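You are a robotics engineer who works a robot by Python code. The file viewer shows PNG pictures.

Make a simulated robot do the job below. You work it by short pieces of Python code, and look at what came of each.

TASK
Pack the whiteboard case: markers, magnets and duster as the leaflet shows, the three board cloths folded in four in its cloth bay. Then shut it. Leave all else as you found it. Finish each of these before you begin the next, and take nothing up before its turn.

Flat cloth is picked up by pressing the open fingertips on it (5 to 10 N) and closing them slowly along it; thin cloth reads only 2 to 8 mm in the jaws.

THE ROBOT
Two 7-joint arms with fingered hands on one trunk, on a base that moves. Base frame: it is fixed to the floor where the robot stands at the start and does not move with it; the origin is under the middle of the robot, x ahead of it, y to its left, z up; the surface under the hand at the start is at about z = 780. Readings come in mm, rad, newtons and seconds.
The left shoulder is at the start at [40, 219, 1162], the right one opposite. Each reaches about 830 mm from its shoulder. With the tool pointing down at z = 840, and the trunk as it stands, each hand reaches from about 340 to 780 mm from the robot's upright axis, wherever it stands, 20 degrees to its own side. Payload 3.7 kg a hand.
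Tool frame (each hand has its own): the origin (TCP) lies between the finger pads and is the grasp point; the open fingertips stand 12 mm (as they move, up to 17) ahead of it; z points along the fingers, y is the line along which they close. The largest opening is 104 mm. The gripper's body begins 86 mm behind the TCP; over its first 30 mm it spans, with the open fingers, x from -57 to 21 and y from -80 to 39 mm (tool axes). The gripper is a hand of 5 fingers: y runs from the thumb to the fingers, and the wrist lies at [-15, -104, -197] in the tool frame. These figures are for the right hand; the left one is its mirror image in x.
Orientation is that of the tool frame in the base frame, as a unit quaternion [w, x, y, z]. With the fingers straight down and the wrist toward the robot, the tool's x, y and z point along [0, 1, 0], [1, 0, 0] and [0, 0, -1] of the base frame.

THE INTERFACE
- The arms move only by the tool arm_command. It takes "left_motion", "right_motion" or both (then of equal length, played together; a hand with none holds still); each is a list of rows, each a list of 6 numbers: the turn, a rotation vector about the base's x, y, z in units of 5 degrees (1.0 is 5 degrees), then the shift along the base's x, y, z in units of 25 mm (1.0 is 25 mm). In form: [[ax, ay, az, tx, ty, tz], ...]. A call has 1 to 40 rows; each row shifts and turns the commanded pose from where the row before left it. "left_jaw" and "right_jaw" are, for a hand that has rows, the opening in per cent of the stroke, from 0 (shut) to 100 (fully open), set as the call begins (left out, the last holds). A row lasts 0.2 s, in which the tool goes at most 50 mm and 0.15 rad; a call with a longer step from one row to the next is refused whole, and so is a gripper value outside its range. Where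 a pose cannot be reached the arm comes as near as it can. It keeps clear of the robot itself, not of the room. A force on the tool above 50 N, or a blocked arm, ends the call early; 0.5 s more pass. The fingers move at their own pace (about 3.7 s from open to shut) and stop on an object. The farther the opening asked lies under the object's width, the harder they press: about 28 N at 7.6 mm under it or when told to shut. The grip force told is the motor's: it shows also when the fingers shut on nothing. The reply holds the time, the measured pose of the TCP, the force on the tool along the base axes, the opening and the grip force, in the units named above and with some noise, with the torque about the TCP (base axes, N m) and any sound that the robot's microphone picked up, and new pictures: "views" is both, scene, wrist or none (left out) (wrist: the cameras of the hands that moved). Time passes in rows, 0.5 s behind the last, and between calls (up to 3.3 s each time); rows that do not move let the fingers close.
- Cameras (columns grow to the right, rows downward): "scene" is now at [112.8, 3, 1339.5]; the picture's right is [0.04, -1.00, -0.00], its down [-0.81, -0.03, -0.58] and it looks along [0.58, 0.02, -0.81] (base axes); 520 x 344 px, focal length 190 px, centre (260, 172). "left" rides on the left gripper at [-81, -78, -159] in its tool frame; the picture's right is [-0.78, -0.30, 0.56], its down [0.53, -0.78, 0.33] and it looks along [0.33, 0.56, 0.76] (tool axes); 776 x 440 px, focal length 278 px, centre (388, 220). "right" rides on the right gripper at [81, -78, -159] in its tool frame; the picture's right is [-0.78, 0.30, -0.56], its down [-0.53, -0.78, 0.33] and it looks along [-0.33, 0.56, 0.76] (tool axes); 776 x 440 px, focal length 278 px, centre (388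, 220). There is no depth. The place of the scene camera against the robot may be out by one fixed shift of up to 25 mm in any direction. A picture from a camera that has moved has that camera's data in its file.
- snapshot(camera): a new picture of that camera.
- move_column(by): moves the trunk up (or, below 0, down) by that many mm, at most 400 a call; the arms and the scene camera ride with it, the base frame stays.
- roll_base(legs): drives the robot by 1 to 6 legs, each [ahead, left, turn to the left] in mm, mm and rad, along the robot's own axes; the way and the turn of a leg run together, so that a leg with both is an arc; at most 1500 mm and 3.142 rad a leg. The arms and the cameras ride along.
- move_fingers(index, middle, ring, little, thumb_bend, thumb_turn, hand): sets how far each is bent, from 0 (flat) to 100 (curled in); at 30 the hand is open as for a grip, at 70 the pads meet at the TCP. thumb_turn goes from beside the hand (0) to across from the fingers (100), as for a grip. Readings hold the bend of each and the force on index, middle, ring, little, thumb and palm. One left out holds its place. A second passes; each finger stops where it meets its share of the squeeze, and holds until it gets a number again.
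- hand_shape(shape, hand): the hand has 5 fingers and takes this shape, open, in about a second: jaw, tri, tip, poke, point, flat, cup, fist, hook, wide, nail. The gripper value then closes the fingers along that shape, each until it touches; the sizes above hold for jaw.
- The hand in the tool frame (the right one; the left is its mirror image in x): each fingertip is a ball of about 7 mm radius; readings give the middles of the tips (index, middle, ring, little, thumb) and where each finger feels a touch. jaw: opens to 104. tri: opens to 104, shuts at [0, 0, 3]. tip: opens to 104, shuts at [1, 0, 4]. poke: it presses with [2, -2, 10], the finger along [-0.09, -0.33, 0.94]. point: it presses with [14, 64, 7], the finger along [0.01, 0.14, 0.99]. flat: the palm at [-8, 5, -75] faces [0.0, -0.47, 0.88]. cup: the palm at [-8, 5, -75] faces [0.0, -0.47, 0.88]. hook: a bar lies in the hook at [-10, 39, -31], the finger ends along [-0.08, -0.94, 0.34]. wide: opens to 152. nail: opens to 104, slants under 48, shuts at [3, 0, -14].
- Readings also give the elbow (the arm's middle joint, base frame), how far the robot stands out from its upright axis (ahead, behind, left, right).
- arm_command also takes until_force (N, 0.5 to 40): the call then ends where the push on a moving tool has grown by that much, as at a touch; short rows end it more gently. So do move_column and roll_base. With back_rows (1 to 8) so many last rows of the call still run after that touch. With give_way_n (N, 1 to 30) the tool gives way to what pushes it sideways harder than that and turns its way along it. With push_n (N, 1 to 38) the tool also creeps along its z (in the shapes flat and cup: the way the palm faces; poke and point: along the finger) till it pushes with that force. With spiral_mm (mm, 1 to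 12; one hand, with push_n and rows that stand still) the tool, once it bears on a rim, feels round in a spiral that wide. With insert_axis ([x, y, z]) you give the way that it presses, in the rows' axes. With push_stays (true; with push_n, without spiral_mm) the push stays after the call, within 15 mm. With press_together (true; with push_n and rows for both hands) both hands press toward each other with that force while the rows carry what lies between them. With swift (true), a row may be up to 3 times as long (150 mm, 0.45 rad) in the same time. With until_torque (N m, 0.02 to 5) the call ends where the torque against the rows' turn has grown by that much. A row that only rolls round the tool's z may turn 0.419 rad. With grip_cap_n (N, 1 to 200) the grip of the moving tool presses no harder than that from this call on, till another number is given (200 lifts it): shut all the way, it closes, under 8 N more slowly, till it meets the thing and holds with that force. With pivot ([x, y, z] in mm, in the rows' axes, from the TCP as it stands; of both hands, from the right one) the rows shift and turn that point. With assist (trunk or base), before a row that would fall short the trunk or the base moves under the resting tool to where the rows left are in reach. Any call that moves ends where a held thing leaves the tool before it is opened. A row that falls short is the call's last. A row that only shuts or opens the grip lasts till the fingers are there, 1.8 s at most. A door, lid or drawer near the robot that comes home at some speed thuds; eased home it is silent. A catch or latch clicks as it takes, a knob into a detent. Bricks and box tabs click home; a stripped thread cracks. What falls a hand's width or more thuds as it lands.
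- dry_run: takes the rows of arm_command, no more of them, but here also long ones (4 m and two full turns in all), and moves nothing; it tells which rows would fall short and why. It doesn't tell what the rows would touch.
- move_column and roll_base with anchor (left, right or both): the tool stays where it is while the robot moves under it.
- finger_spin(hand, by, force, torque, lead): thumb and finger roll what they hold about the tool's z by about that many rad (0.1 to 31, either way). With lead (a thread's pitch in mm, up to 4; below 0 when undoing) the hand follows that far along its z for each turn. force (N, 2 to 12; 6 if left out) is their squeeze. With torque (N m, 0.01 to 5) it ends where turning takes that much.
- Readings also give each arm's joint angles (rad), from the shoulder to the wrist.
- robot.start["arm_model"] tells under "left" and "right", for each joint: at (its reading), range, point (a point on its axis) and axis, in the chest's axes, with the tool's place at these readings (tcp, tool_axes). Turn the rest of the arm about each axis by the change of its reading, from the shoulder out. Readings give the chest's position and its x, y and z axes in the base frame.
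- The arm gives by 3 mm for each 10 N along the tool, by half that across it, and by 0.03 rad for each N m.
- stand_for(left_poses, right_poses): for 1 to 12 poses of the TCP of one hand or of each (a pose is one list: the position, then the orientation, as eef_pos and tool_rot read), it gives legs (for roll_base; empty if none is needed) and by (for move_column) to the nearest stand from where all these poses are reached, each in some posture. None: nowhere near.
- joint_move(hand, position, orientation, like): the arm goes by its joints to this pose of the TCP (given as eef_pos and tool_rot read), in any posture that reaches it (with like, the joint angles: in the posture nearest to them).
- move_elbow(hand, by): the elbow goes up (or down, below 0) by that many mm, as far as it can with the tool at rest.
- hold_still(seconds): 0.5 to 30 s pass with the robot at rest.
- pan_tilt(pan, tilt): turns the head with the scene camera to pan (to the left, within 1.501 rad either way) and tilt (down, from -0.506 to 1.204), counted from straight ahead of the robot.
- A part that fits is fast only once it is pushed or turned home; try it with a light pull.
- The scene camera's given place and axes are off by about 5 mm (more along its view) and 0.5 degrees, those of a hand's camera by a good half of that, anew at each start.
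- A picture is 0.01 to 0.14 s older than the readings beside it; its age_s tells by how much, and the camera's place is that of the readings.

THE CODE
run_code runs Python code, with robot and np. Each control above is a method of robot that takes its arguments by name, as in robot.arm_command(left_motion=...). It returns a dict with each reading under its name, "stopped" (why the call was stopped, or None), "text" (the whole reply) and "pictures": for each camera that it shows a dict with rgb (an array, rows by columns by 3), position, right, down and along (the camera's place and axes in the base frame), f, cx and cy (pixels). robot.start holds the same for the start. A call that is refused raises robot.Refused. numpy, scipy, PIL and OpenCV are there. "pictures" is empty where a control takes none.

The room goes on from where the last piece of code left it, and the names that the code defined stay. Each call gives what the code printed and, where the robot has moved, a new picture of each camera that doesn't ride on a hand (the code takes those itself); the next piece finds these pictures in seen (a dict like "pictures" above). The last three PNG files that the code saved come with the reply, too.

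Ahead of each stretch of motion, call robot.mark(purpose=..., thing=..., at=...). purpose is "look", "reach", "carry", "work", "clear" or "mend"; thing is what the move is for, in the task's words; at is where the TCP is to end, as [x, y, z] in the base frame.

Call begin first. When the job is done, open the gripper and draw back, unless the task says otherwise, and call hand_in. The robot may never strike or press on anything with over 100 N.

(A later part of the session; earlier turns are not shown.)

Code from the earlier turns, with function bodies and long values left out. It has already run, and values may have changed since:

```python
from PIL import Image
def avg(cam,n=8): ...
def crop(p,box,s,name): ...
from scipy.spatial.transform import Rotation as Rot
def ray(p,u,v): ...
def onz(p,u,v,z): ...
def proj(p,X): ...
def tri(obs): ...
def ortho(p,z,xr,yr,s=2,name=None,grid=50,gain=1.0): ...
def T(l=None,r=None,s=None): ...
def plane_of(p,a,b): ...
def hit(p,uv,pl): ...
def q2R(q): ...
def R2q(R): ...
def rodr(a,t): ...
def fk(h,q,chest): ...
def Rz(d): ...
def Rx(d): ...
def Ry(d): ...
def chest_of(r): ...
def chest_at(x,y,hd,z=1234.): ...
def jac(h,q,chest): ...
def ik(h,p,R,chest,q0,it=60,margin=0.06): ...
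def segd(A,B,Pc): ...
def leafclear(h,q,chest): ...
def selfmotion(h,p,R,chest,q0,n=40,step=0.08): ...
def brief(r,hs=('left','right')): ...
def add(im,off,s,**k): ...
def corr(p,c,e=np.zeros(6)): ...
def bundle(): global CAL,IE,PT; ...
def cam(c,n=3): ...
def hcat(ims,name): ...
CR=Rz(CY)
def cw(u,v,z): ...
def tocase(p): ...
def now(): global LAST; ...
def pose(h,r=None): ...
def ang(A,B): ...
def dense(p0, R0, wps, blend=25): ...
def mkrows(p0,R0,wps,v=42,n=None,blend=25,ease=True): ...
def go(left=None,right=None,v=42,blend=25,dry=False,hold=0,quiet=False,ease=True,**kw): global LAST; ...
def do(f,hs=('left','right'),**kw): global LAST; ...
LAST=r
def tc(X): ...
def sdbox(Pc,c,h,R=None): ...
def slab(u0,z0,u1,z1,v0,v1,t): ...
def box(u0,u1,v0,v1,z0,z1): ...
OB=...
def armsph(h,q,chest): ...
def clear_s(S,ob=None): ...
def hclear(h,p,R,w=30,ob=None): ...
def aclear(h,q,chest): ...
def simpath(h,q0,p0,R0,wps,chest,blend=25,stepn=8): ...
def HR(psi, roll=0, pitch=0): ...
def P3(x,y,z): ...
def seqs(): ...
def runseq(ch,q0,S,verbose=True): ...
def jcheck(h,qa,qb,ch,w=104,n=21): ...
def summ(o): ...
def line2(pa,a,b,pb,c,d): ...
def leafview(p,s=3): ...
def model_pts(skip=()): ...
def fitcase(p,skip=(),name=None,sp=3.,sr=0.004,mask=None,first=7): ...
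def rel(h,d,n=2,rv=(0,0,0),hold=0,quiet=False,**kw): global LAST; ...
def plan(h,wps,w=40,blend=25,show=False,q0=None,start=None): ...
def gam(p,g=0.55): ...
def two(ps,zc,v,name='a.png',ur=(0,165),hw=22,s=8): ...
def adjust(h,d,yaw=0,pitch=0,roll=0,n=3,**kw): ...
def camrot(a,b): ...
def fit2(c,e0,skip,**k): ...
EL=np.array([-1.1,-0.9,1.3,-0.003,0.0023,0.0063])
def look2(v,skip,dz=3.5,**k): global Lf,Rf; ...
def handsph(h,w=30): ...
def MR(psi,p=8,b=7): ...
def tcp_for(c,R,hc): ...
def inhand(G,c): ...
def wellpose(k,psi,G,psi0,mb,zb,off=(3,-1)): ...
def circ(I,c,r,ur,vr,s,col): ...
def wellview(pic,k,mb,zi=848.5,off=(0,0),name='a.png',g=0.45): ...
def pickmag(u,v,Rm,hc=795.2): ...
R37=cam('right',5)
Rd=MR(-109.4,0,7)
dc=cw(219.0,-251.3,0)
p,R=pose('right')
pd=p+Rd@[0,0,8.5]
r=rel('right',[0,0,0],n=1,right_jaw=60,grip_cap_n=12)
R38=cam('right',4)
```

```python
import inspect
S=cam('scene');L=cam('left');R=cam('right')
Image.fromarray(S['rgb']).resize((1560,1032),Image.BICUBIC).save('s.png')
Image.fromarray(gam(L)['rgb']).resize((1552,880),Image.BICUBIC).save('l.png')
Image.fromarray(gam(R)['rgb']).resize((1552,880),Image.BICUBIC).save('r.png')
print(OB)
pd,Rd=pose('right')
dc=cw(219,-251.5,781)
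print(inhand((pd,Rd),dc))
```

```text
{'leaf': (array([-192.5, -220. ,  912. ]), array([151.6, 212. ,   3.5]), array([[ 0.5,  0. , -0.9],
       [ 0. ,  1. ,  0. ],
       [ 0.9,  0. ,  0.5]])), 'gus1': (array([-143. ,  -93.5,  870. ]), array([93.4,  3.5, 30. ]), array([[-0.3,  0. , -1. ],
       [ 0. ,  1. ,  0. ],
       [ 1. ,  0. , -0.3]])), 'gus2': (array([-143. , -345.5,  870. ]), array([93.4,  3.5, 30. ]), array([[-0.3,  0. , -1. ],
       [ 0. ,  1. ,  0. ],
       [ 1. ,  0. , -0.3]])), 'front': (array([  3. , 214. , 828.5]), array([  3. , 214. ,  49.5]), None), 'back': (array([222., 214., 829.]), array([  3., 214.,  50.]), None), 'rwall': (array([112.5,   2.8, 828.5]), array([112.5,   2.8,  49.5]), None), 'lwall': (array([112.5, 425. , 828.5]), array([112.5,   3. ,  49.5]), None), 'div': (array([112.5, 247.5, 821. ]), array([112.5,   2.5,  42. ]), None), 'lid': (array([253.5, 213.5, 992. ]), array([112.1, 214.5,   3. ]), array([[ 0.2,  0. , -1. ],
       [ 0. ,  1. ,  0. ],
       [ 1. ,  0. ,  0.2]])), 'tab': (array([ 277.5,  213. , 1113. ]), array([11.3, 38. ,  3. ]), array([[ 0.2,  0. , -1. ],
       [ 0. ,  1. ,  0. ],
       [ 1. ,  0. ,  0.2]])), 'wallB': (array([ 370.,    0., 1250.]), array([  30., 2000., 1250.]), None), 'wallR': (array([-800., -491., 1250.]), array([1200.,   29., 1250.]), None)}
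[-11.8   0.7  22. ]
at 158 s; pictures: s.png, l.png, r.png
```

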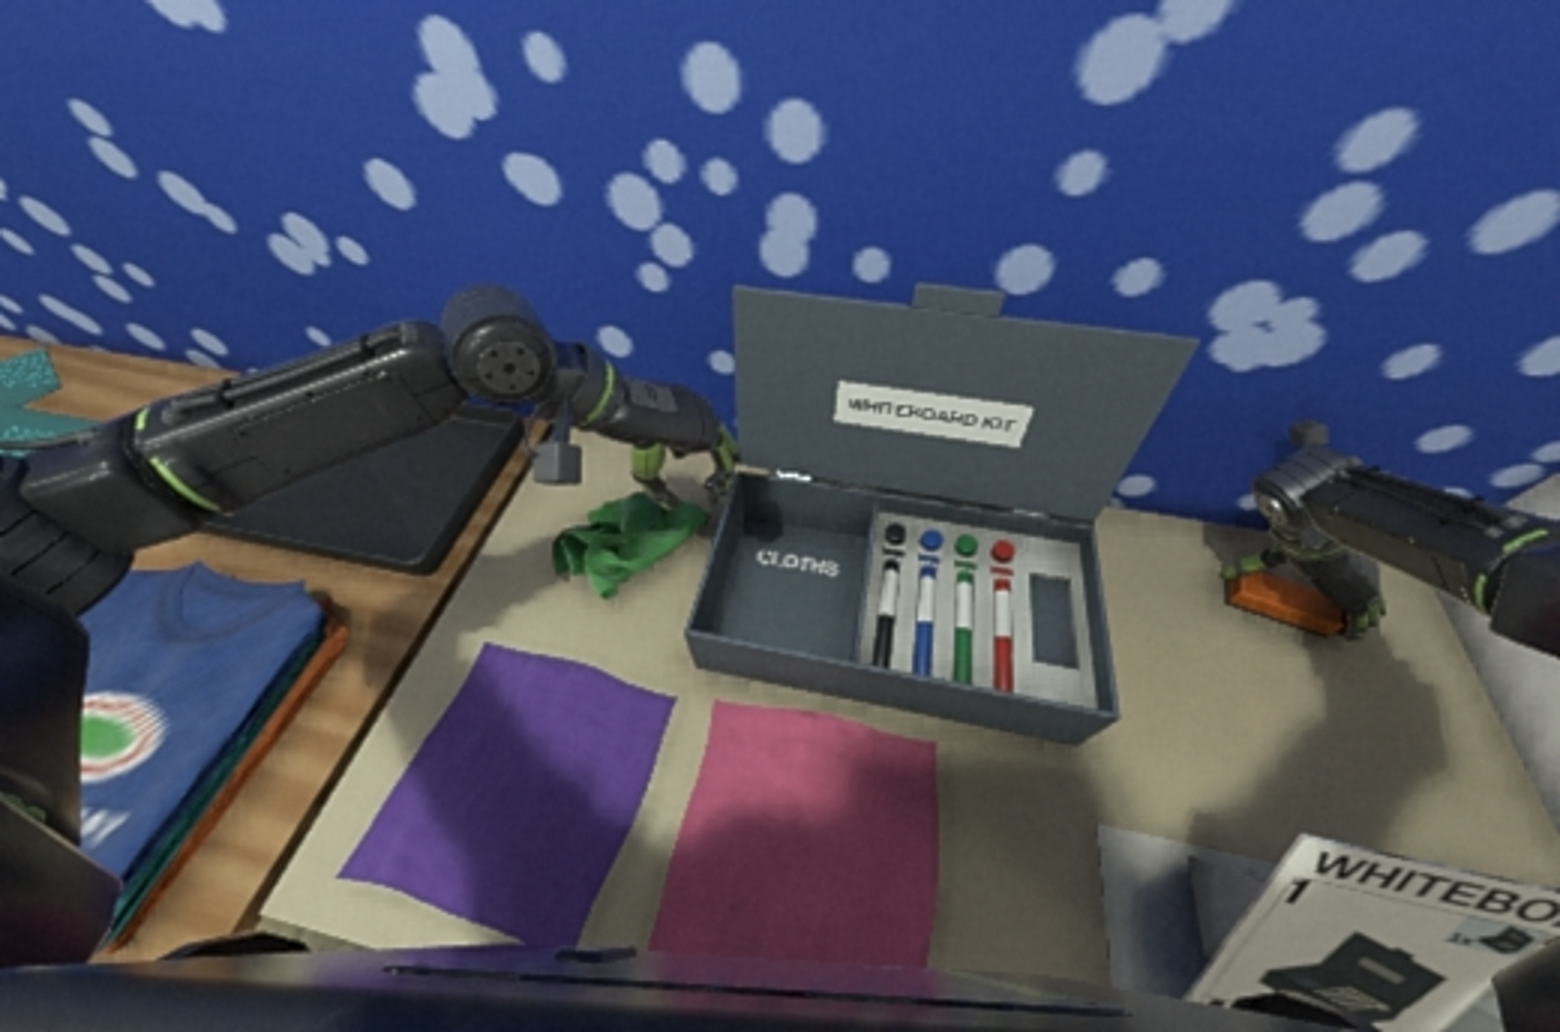

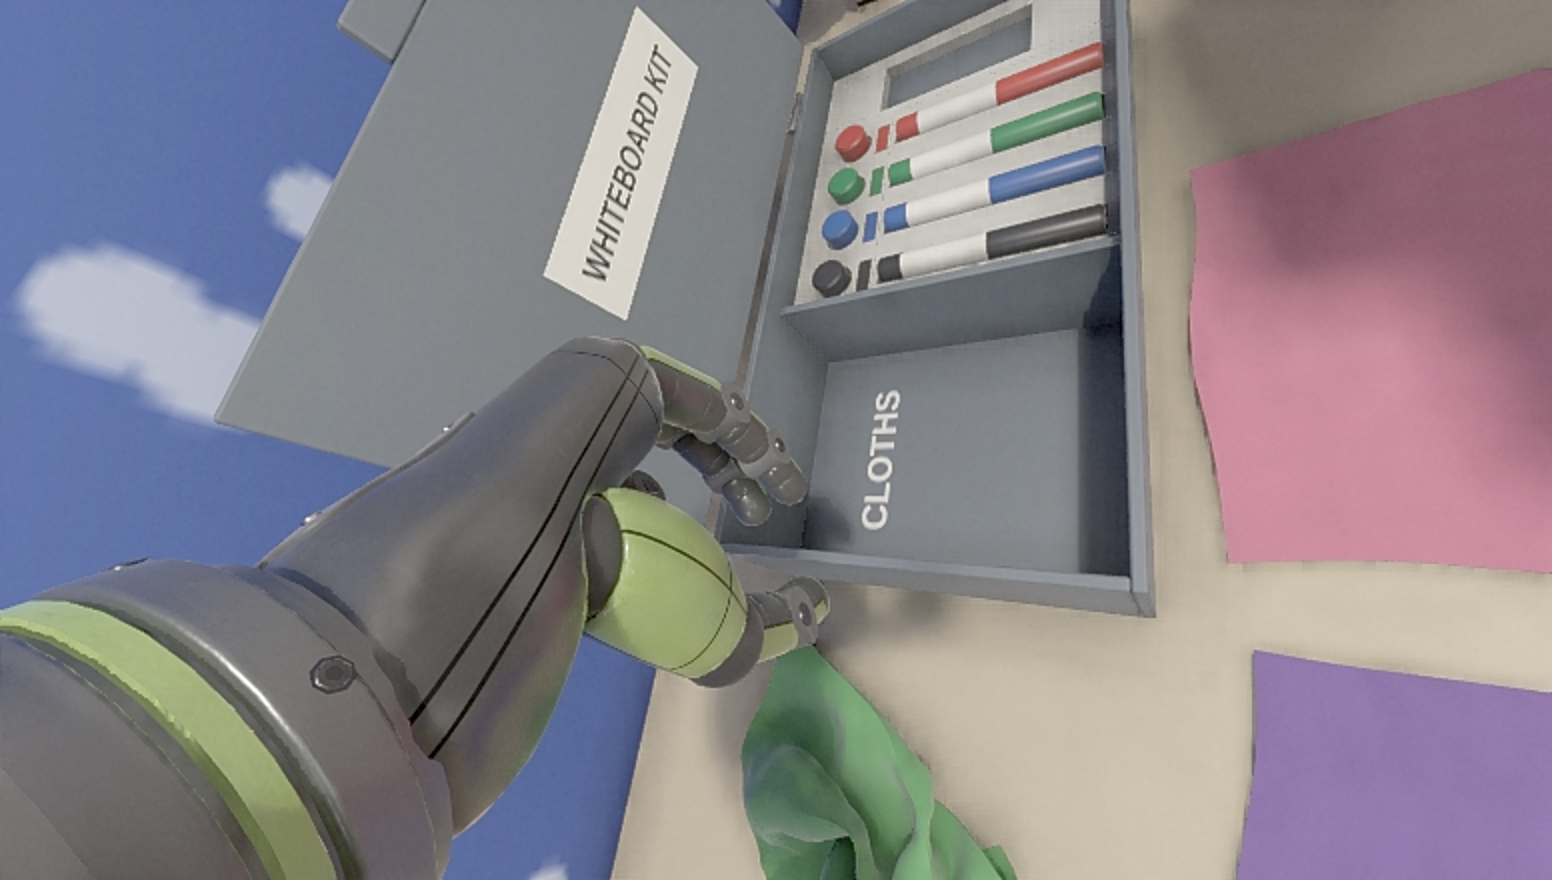

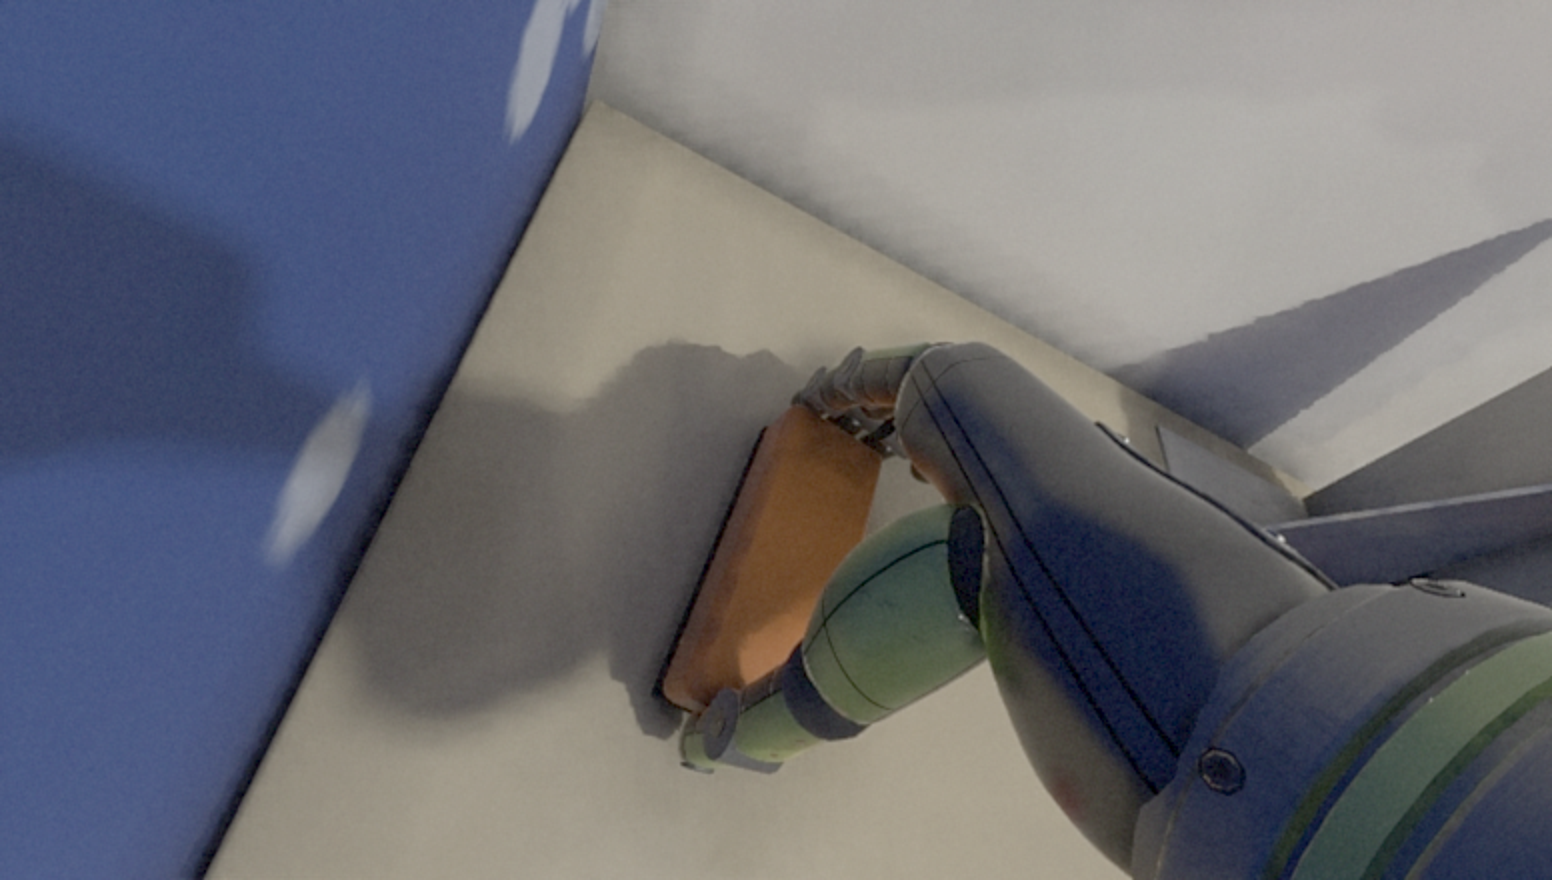

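```python
pd,Rd=pose('right')
ch_=inhand((pd,Rd),cw(219,-251.5,781))
Rp=Rz(103.7)@Rd
pp=cw(111.75+2,41.75+1,847.4+14)-Rp@ch_
print(pp,tc(pp))
wps=[(pd+Rd@[0,0,-110],Rd),(cw(125,-80,945),Rz(70)@Rd),(pp+[0,0,55],Rp),(pp+[0,0,10],Rp)]
q=plan('right',wps,w=100,show=4)
go(right=wps,v=36,dry=True)
for nm,t in zip(['idx','mid','ring','little','thumb'],LAST['right_fingertips']):
    print(nm,tc(pp+Rp@np.array(t)), tc(pp+Rp@np.array(t)-[0,0,24]))
```

```text
[657.   50.7 884.7] [112.9  51.8 884.7]
right fail 0 arm (64.9, 'leaf', 7) hand (0.3, 'wallB', 24) @0/77 lim 0.24 j4 jump 0.04 min|q6| 0.89 q [1.4, 1.32, -1.95, 2.21, 0.49, -0.89, 1.54] elbow [ 394. -195. 1210.]
    [ 737. -265.  804.] [1.21, 0.93, -1.85, 0.89, 1.08, -1.21, 2.26] (64.9, 'leaf', 7) (0.3, 'wallB', 24)
    [ 732. -263.  844.] [1.3, 1.02, -1.85, 1.05, 1.05, -1.3, 2.27] (77.4, 'wallB', 19) (5.1, 'wallB', 24)
    [ 728. -262.  884.] [1.39, 1.1, -1.84, 1.17, 1.03, -1.4, 2.26] (82.4, 'wallB', 19) (9.8, 'wallB', 24)
    [ 722. -255.  912.] [1.45, 1.16, -1.84, 1.29, 1.01, -1.46, 2.25] (91.5, 'wallB', 19) (17.9, 'wallB', 24)
    [ 716. -238.  917.] [1.47, 1.22, -1.85, 1.43, 0.96, -1.45, 2.22] (98.9, 'leaf', 7) (35.5, 'wallB', 24)
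    [ 709. -221.  921.] [1.49, 1.27, -1.85, 1.56, 0.91, -1.43, 2.19] (99.9, 'leaf', 7) (54.5, 'wallB', 24)
    [ 702. -203.  924.] [1.5, 1.32, -1.86, 1.68, 0.86, -1.41, 2.15] (101.5, 'leaf', 7) (74.5, 'wallB', 24)
    [ 695. -185.  927.] [1.5, 1.36, -1.87, 1.78, 0.82, -1.38, 2.1] (103.7, 'leaf', 7) (67.2, 'lid', 24)
    [ 688. -167.  930.] [1.51, 1.4, -1.87, 1.87, 0.78, -1.35, 2.04] (106.3, 'leaf', 7) (66.8, 'lid', 24)
    [ 681. -150.  933.] [1.51, 1.44, -1.87, 1.95, 0.74, -1.31, 1.98] (104.1, 'leaf', 11) (76.8, 'lid', 24)
    [ 674. -132.  936.] [1.52, 1.48, -1.88, 2.02, 0.71, -1.27, 1.91] (100.1, 'leaf', 12) (91.8, 'rwall', 13)
    [ 667. -114.  939.] [1.52, 1.51, -1.88, 2.09, 0.69, -1.23, 1.84] (97.0, 'leaf', 12) (83.7, 'rwall', 13)
    [660. -96. 942.] [1.52, 1.54, -1.88, 2.15, 0.68, -1.18, 1.76] (93.9, 'leaf', 13) (77.3, 'rwall', 13)
    [655. -76. 944.] [1.52, 1.55, -1.88, 2.2, 0.67, -1.13, 1.68] (91.8, 'leaf', 13) (70.1, 'rwall', 13)
    [655. -50. 944.] [1.52, 1.53, -1.89, 2.23, 0.65, -1.1, 1.63] (89.7, 'leaf', 17) (59.9, 'rwall', 13)
    [655. -22. 943.] [1.51, 1.5, -1.89, 2.25, 0.65, -1.06, 1.58] (86.5, 'leaf', 17) (54.5, 'rwall', 13)
    [656.   5. 942.] [1.51, 1.46, -1.9, 2.27, 0.64, -1.02, 1.52] (84.7, 'leaf', 17) (52.9, 'rwall', 19)
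    [657.  32. 940.] [1.51, 1.41, -1.9, 2.28, 0.65, -0.98, 1.46] (85.3, 'leaf', 17) (53.0, 'rwall', 19)
    [657.  50. 925.] [1.47, 1.37, -1.92, 2.26, 0.6, -0.93, 1.45] (78.8, 'leaf', 17) (50.4, 'rwall', 19)
    [657.  51. 895.] [1.4, 1.32, -1.95, 2.21, 0.49, -0.89, 1.54] (66.2, 'leaf', 17) (34.3, 'rwall', 19)
23 rows: every row is in reach
right fingertips at the last pose, as now bent (base frame): [[720.0, 50.0, 895.0], [717.0, 34.0, 890.0], [716.0, 17.0, 892.0], [708.0, 0.0, 908.0], [598.0, 58.0, 894.0]]
idx [176.1  58.5 885.4] [176.1  58.5 861.4]
mid [175.4  41.7 880.8] [175.4  41.7 856.8]
ring [175.   24.6 881.8] [175.   24.6 857.8]
little [169.7   7.5 898.1] [169.7   7.5 874.1]
thumb [ 54.2  52.5 883.7] [ 54.2  52.5 859.7]
at 158 s; pictures: scene
```

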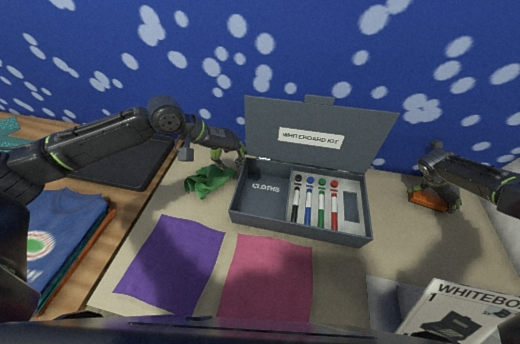

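```python
robot.mark(purpose='reach',thing='duster',at=[float(x) for x in pd.round()])
r=do('move_fingers',('right',),little=0,hand='right')
print(r['right_bend'],r['right_fingertips'],r['right_shape'])
```

```text
t=159.5 stopped=None base=[233.7, 319.7, 0.046] chest=[238.9, 319.3, 1233.7]
 right pos=[736.7, -265.2, 804.0] F=[-0.3, -0.9, 0.0] w=107.8 gf=8.6 ff=[3.1, 3.6, 1.8, 0.1, 8.6, 0.1] elbow=[485.9, -132.0, 1157.9] q=[1.211, 0.941, -1.855, 0.915, 1.07, -1.215, 2.274]
 extra: {'left_mean force': [0.1, 0.36, -0.18], 'right_mean force': [-0.4, -0.53, 0.52], 'right_touch': [[7.2, 55.9, -8.7], [-10.9, 56.1, 1.9], [-27.2, 56.1, -3.2], None, [0.1, -54.0, -8.6]]}
[29.0, 29.0, 29.0, 19.0, 38.0, 97.0] [[6.1, 62.3, 0.5], [-11.2, 60.5, 2.9], [-27.4, 61.1, -0.4], [-48.4, 64.9, -24.6], [1.8, -59.5, 0.3]] fingers
at 160 s; pictures: scene
```

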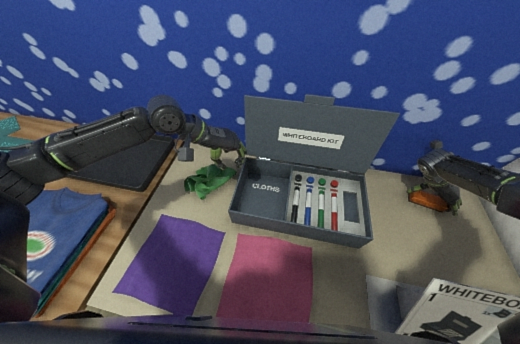

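```python
pd,Rd=pose('right')
wps=[(pd+Rd@[0,0,-110],Rd),(cw(125,-80,945),Rz(70)@Rd),(pp+[0,0,55],Rp),(pp+[0,0,2],Rp)]
robot.mark(purpose='carry',thing='duster',at=[float(x) for x in pp.round()])
r=go(right=wps,v=36,hold=1)
print(r['right_bend'],r['right_fingertips'],r['right_shape'])
L=cam('left');R=cam('right');S=cam('scene')
Image.fromarray(gam(L)['rgb']).resize((1552,880),Image.BICUBIC).save('l.png')
Image.fromarray(gam(R)['rgb']).resize((1552,880),Image.BICUBIC).save('r.png')
```

```text
t=164.5 stopped=None base=[233.7, 319.7, 0.046] chest=[238.4, 319.5, 1234.0]
 right pos=[656.7, 51.4, 886.7] F=[-0.2, -0.6, -0.2] w=108.1 gf=7.8 ff=[2.8, 3.4, 1.6, 0.0, 7.9, 0.0] elbow=[394.1, -194.9, 1208.1] q=[1.368, 1.323, -1.944, 2.199, 0.464, -0.867, 1.56]
 extra: {'right_touch': [[7.1, 55.8, -8.9], [-11.8, 54.7, 2.4], [-27.1, 55.2, -2.8], None, [0.6, -53.9, -9.1]], "right joints allow a turn about the tool's z of": [1.92, -0.524]}
[30.0, 29.0, 29.0, 16.0, 38.0, 97.0] [[6.1, 62.3, 0.5], [-11.3, 60.7, 3.4], [-27.4, 61.1, -0.4], [-50.0, 65.1, -25.8], [-0.3, -61.1, -0.1]] fingers
at 165 s; pictures: scene, l.png, r.png
```

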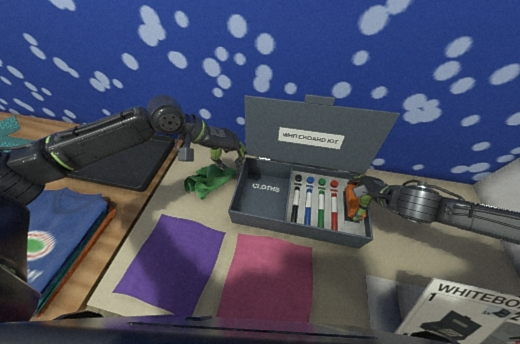

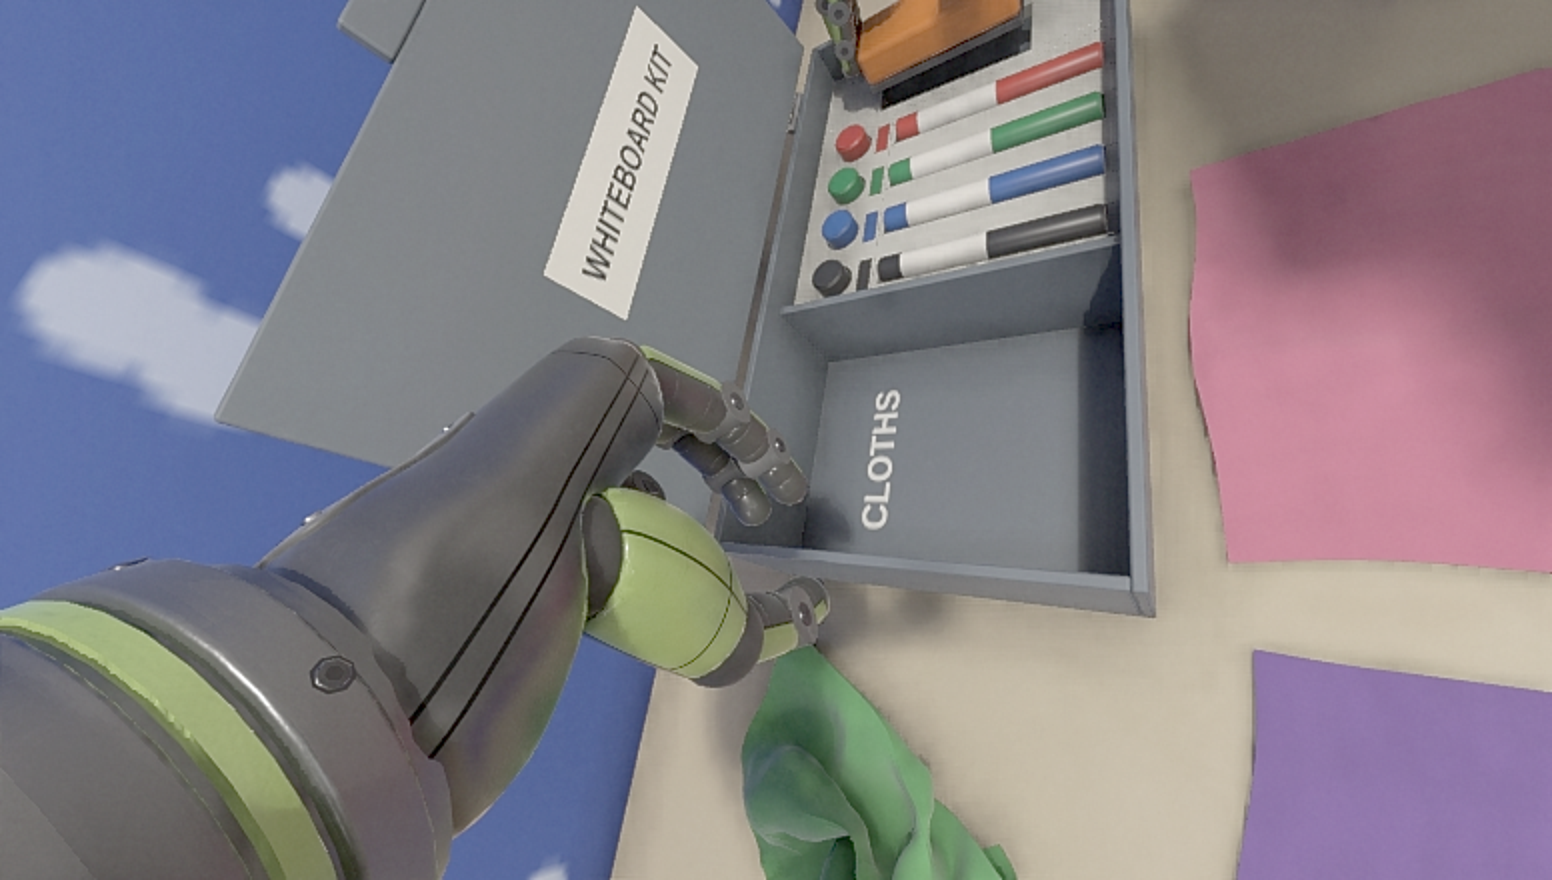

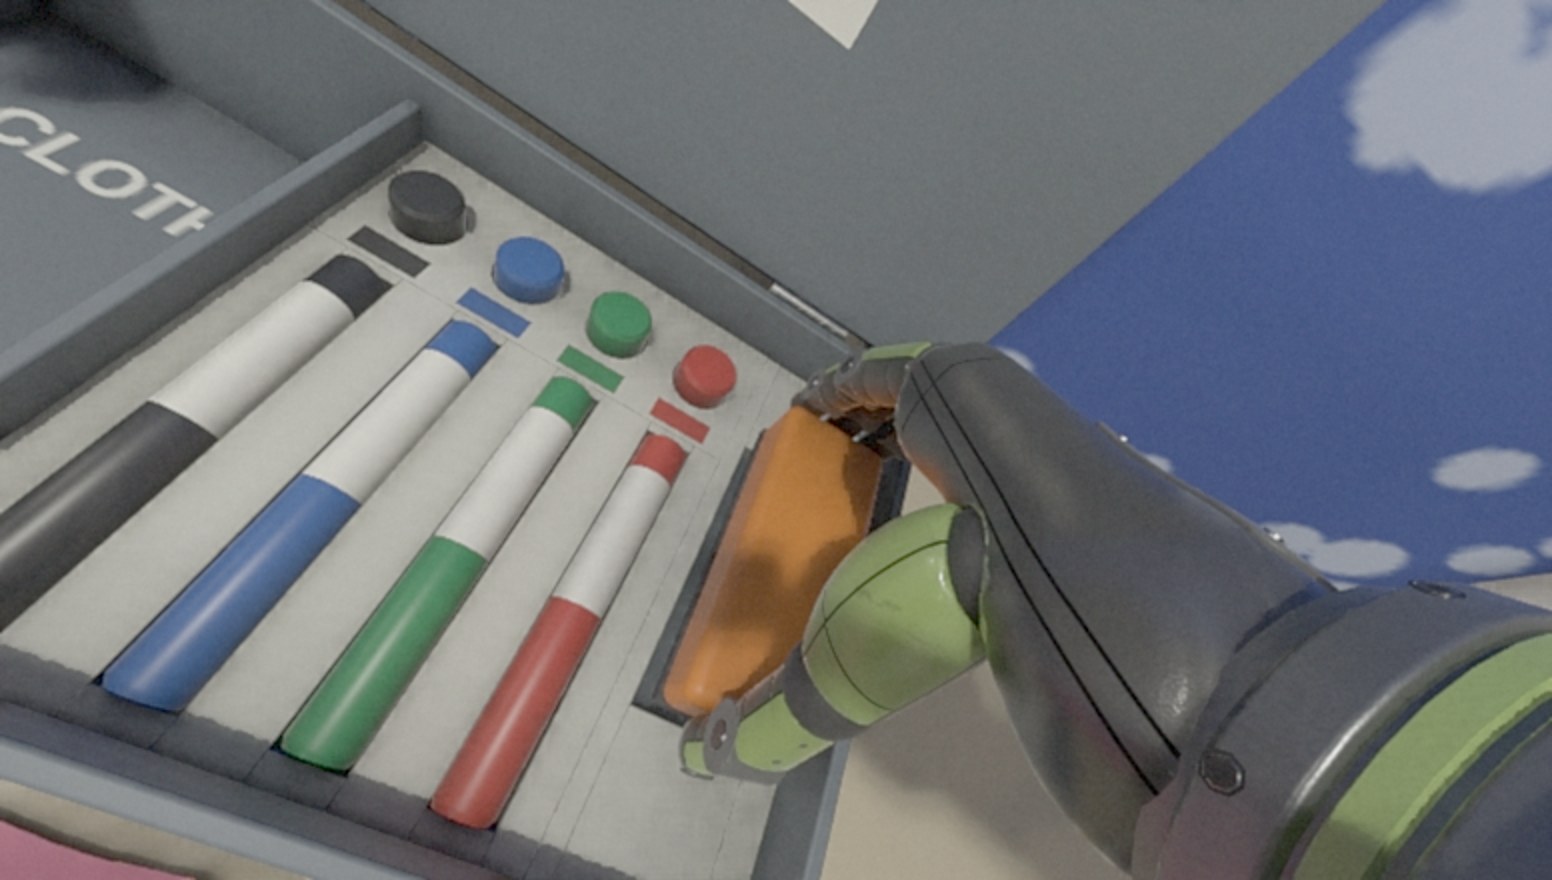

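```python
Lf=fit2(L,EL,()) if False else None
try:
    Rf=fitcase(R,name='a.png')
except Exception as e: print(e)
print(EL)
Lf=fitcase(corr(L,np.zeros(6),EL),name='b.png',first=3)
crop(gam(L),(410,0,540,65),11,'c.png')
```

```text
fit n=219 med=0.17 px dpos=[ 1.9 -4.2 -1.9] drot=[-0.04, 0.02, 0.44]
[-1.1 -0.9  1.3 -0.   0.   0. ]
fit n=228 med=0.14 px dpos=[ 2.9 -3.5  1.2] drot=[0.13, -0.06, -0.02]
at 165 s; pictures: a.png, b.png, c.png
```

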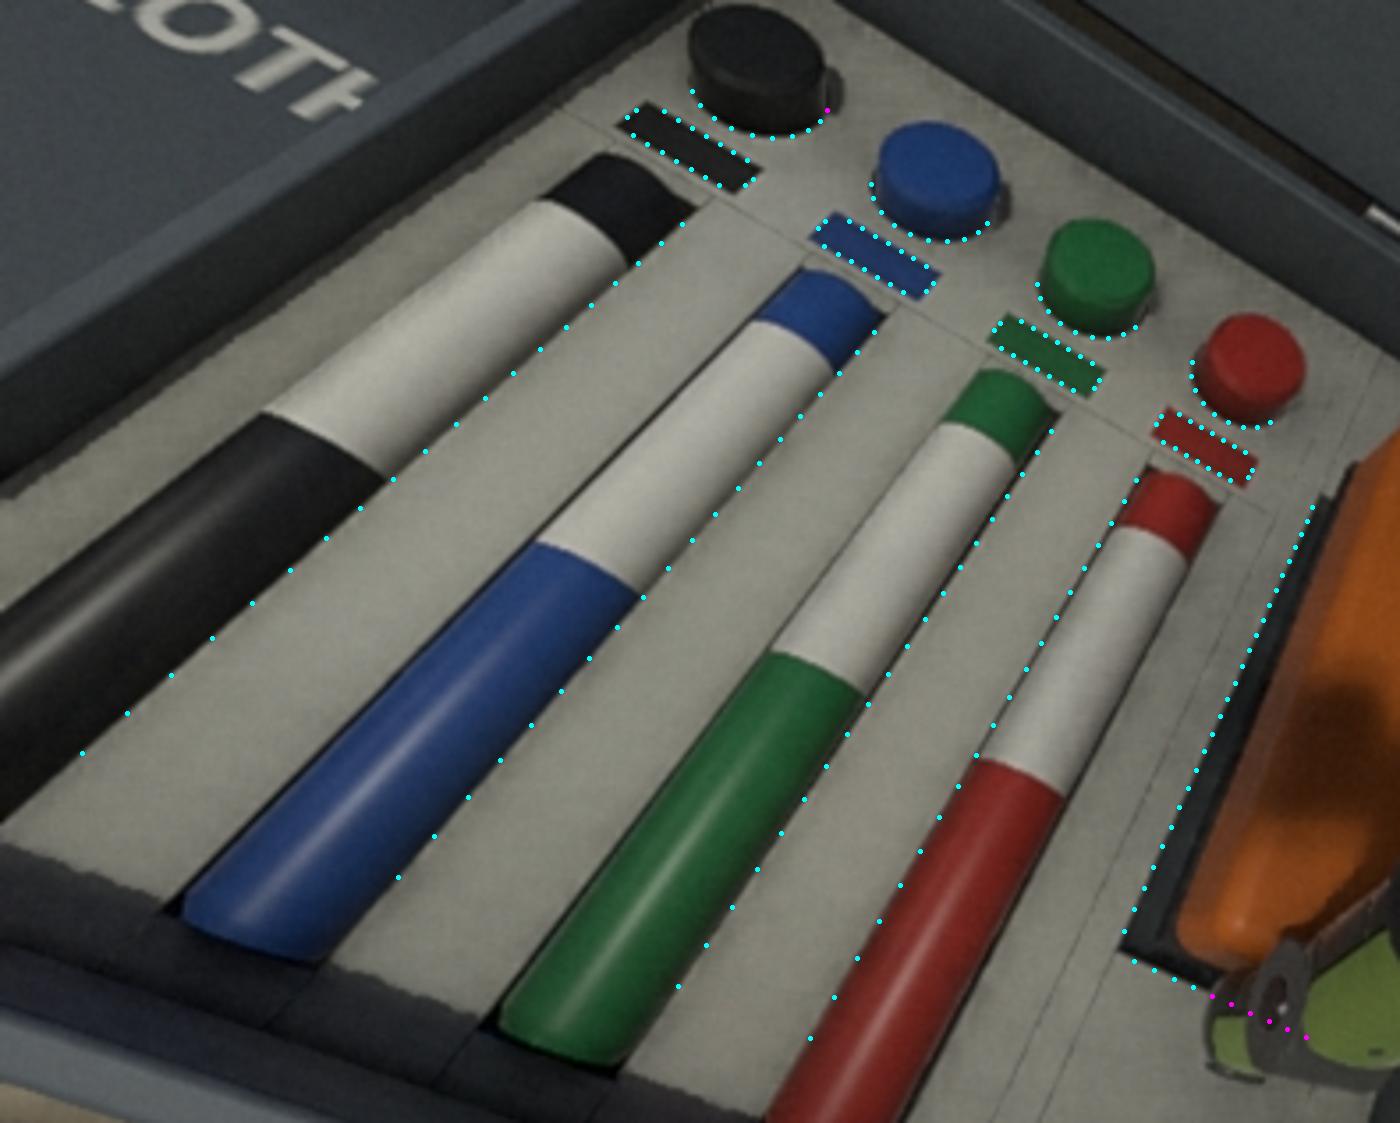

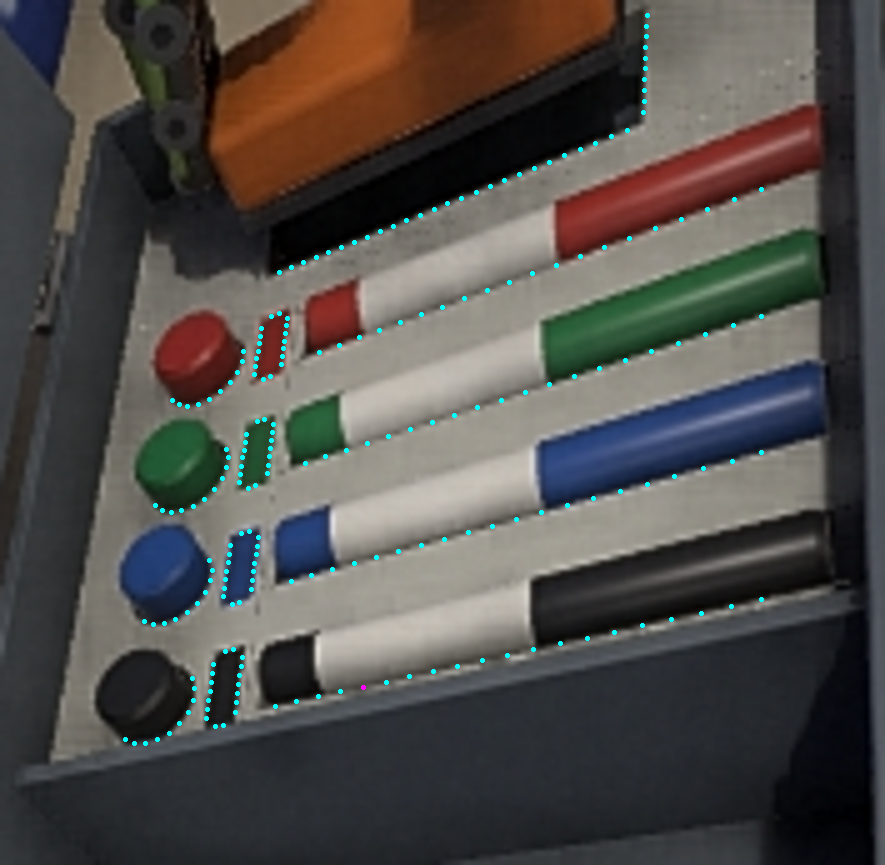

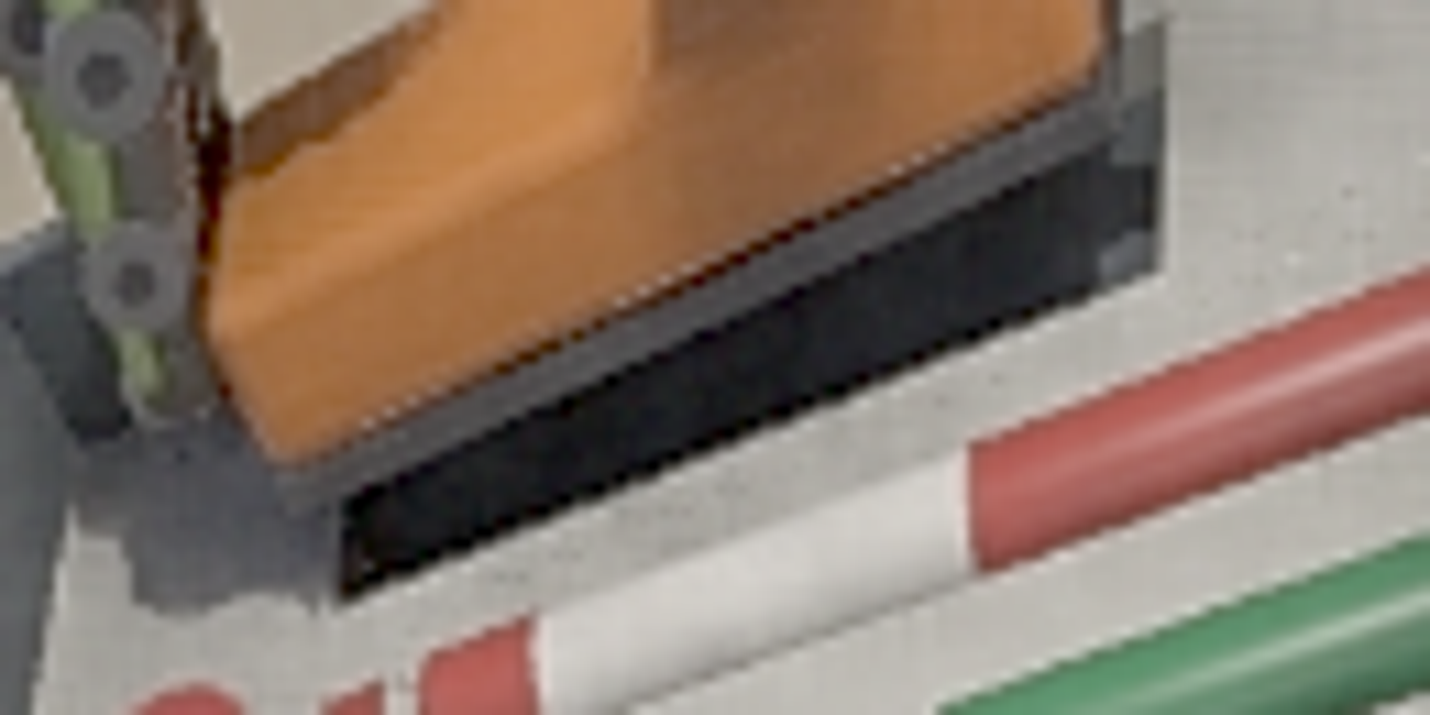

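```python
crop(gam(R),(310,195,410,370),7,'a.png')
crop(gam(R38),(310,195,410,370),7,'b.png')
hcat([Image.open('a.png'),Image.open('b.png')],'a.png')
for lu,ru in [((436.8,47.5),(380.5,215)),((510.9,12.7),(328.5,346.5))]:
    X=tri([Lf,Rf],[lu,ru]) if len(inspect.signature(tri).parameters)==2 else None
    print(X)
two([Lf,Rf],861,50,'b.png',ur=(45,185),hw=35,s=8)
```

```text
None
None
cam [  -8.2  461.5 1142.4]
cam [  35.9  109.8 1052.3]
at 165 s; pictures: a.png, b.png
```

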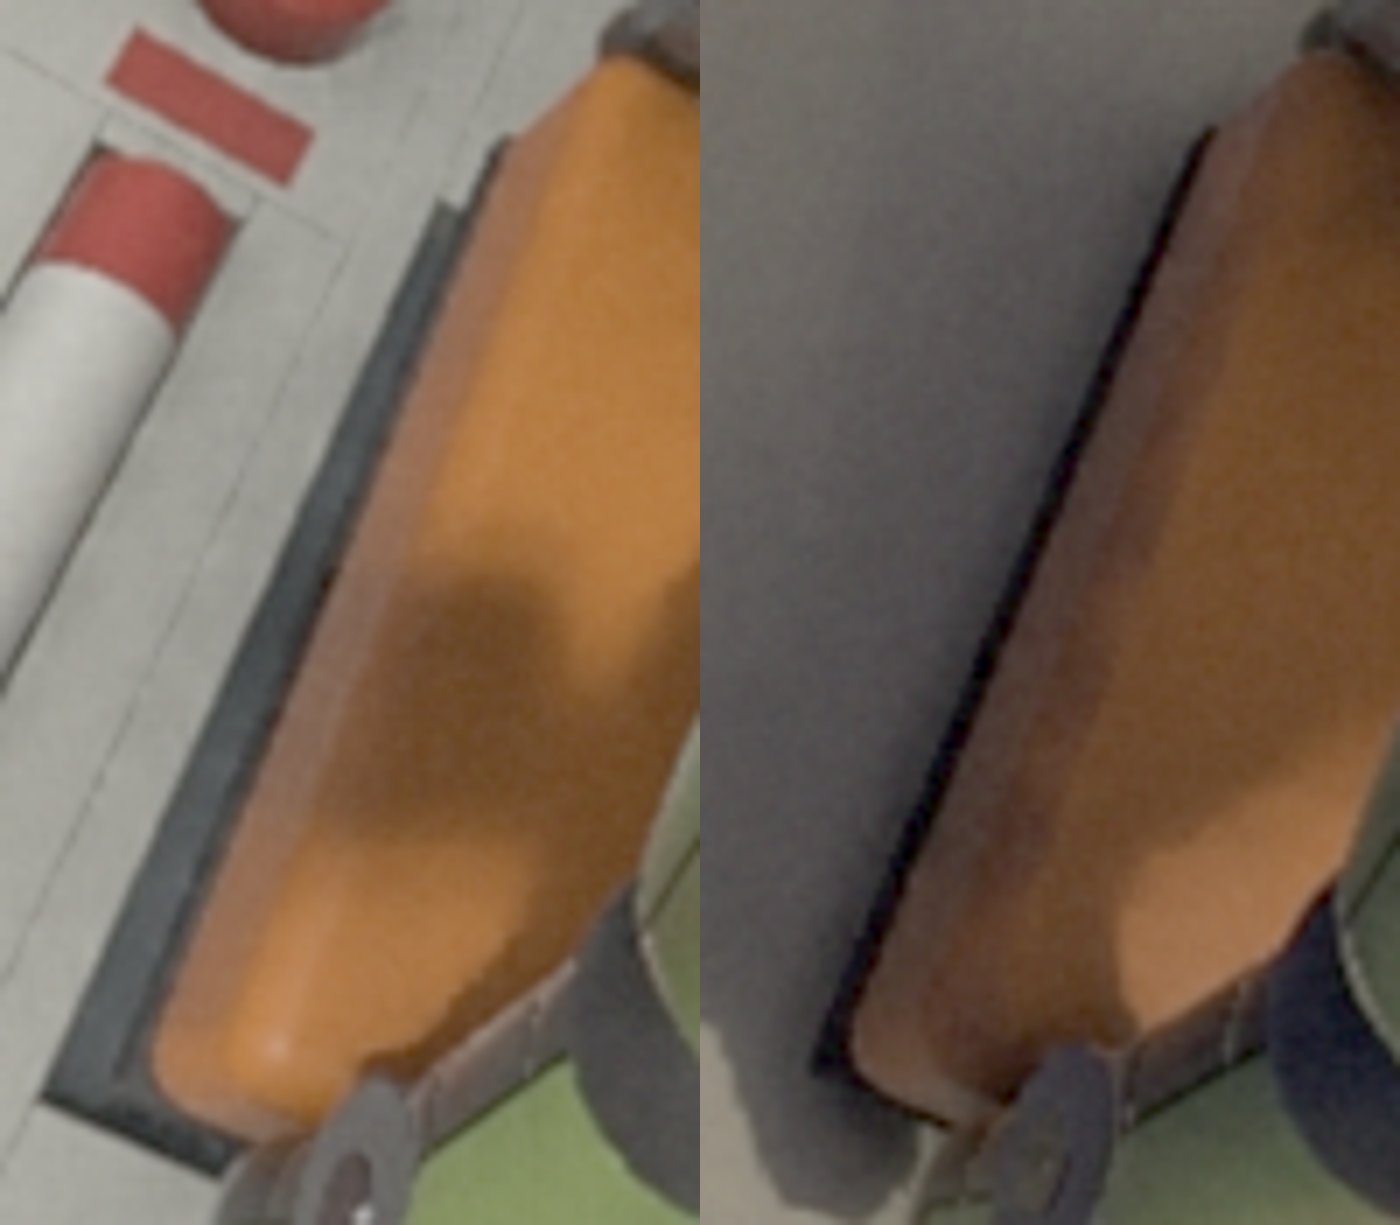

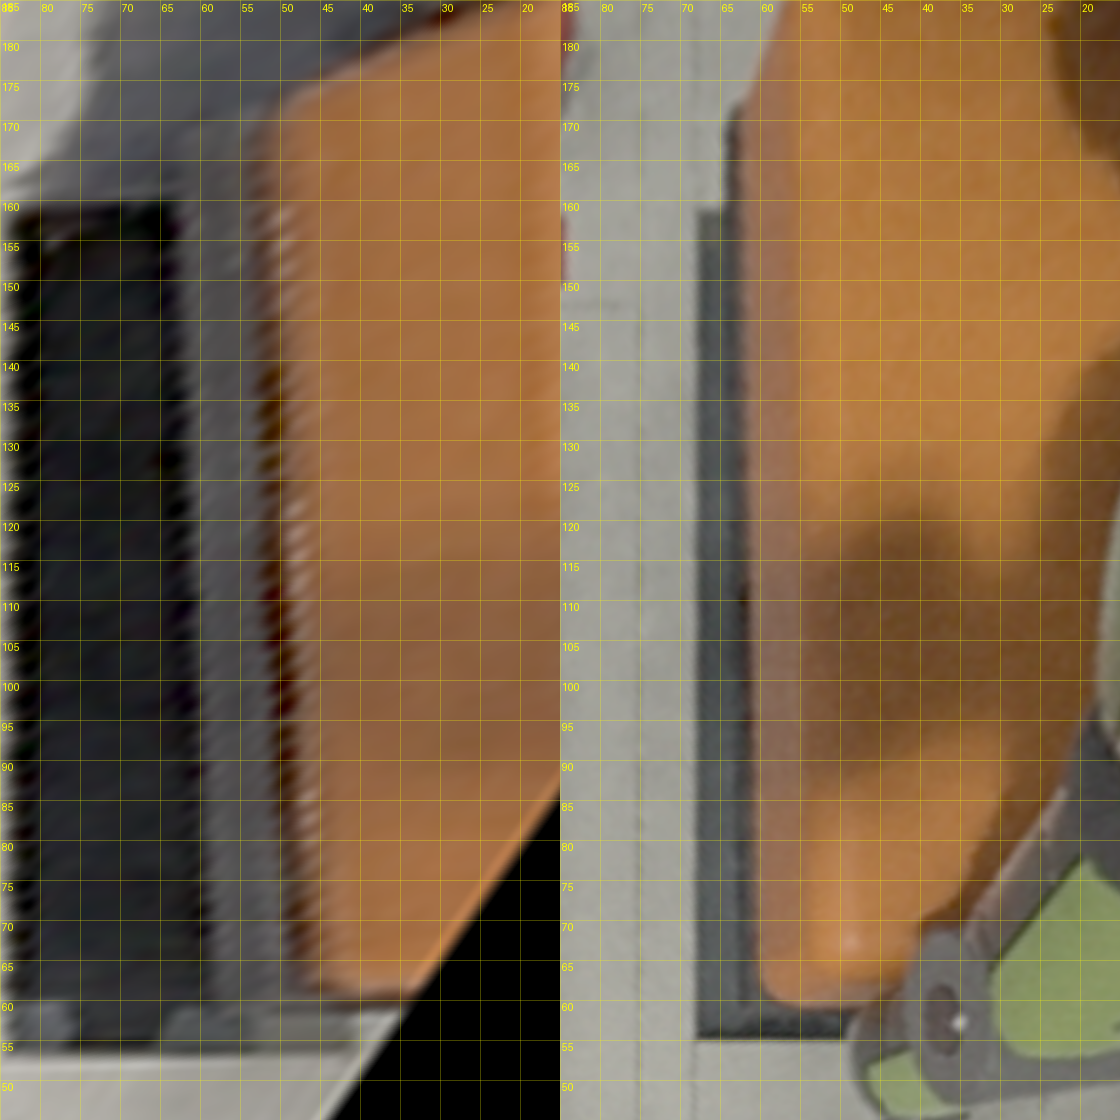

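```python
for lu,ru in [((436.8,47.5),(380.3,217.1)),((510.9,12.7),(326,348.9))]:
    X,e=tri([(Lf,*lu),(Rf,*ru)]);print(tc(X),e)
print(tc(onz(Rf,380.3,217.1,862.2)),tc(onz(Rf,326,348.9,864.5)))
print('pocket',tc(onz(Rf,310+438/7,195+198/7,846.3)),tc(onz(Rf,310+41/7,195+1103/7,846.3)))
print('pocket L',tc(onz(Lf,410+338/11,603/11,846.3)),tc(onz(Lf,410+1162/11,275/11,846.3)))
```

```text
[167.6  64.1 861.5] [0.2, 0.2]
[ 58.7  63.4 864.6] [0.1, 0.1]
[167.3  64.2 862.2] [ 58.8  63.4 864.5]
pocket [168.2  64.7 846.3] [ 56.5  64.3 846.3]
pocket L [167.4  63.5 846.3] [ 56.   65.5 846.3]
at 165 s; pictures: none, as the robot has not moved
```

```python
p,Rr=pose('right')
robot.mark(purpose='carry',thing='duster',at=[float(x) for x in (p+[-1.5,0,-26]).round()])
rv=np.degrees(Rot.from_matrix(CR@Rz(-0.4)@Ry(-1.4)@CR.T).as_rotvec())
d=CR@np.array([-1.55,-0.1,-10])
rows=[list(np.r_[rv/5/2,d/25/2])]*2+[[0,0,0,0,0,-3/25]]*6
LAST=robot.arm_command(right_motion=[[float(x) for x in r_] for r_ in rows],until_force=3.5);brief(LAST,('right',))
print(p-pose('right')[0],LAST['right_bend'],LAST['right_fingertips'])
L=cam('left');R=cam('right')
crop(gam(L),(400,0,540,75),10,'a.png');crop(gam(R),(290,170,470,410),5,'b.png')
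```

```text
t=167.0 stopped=stopped in row 8 (right hand): the force on the tool changed by as much as was asked; the commanded pose now lies on the row's line, as far along as the tool got base=[233.7, 319.7, 0.046] chest=[238.4, 319.4, 1233.9]
 right pos=[655.0, 50.9, 861.7] F=[0.1, -0.8, 0.0] w=108.1 gf=7.7 ff=[2.8, 3.4, 1.6, 0.2, 7.0, 0.1] elbow=[402.1, -189.8, 1199.1] q=[1.314, 1.285, -1.991, 2.171, 0.297, -0.862, 1.696]
 extra: {'right_touch': [[7.4, 55.4, -8.7], [-10.3, 55.2, 2.9], [-26.4, 55.2, -3.4], None, [0.1, -55.6, -8.5]], "right joints allow a turn about the tool's z of": [1.92, -0.698], 'stopped in row 8 (right hand)': "the force on the tool changed by as much as was asked; the commanded pose now lies on the row's line, as far along as the tool got"}
[ 1.7  0.5 25. ] [30.0, 29.0, 29.0, 12.0, 38.0, 97.0] [[6.1, 62.3, 0.5], [-11.5, 59.8, 2.6], [-27.4, 61.1, -0.4], [-51.3, 69.3, -27.4], [-0.3, -61.1, -0.1]]
at 172 s; pictures: scene, a.png, b.png
```

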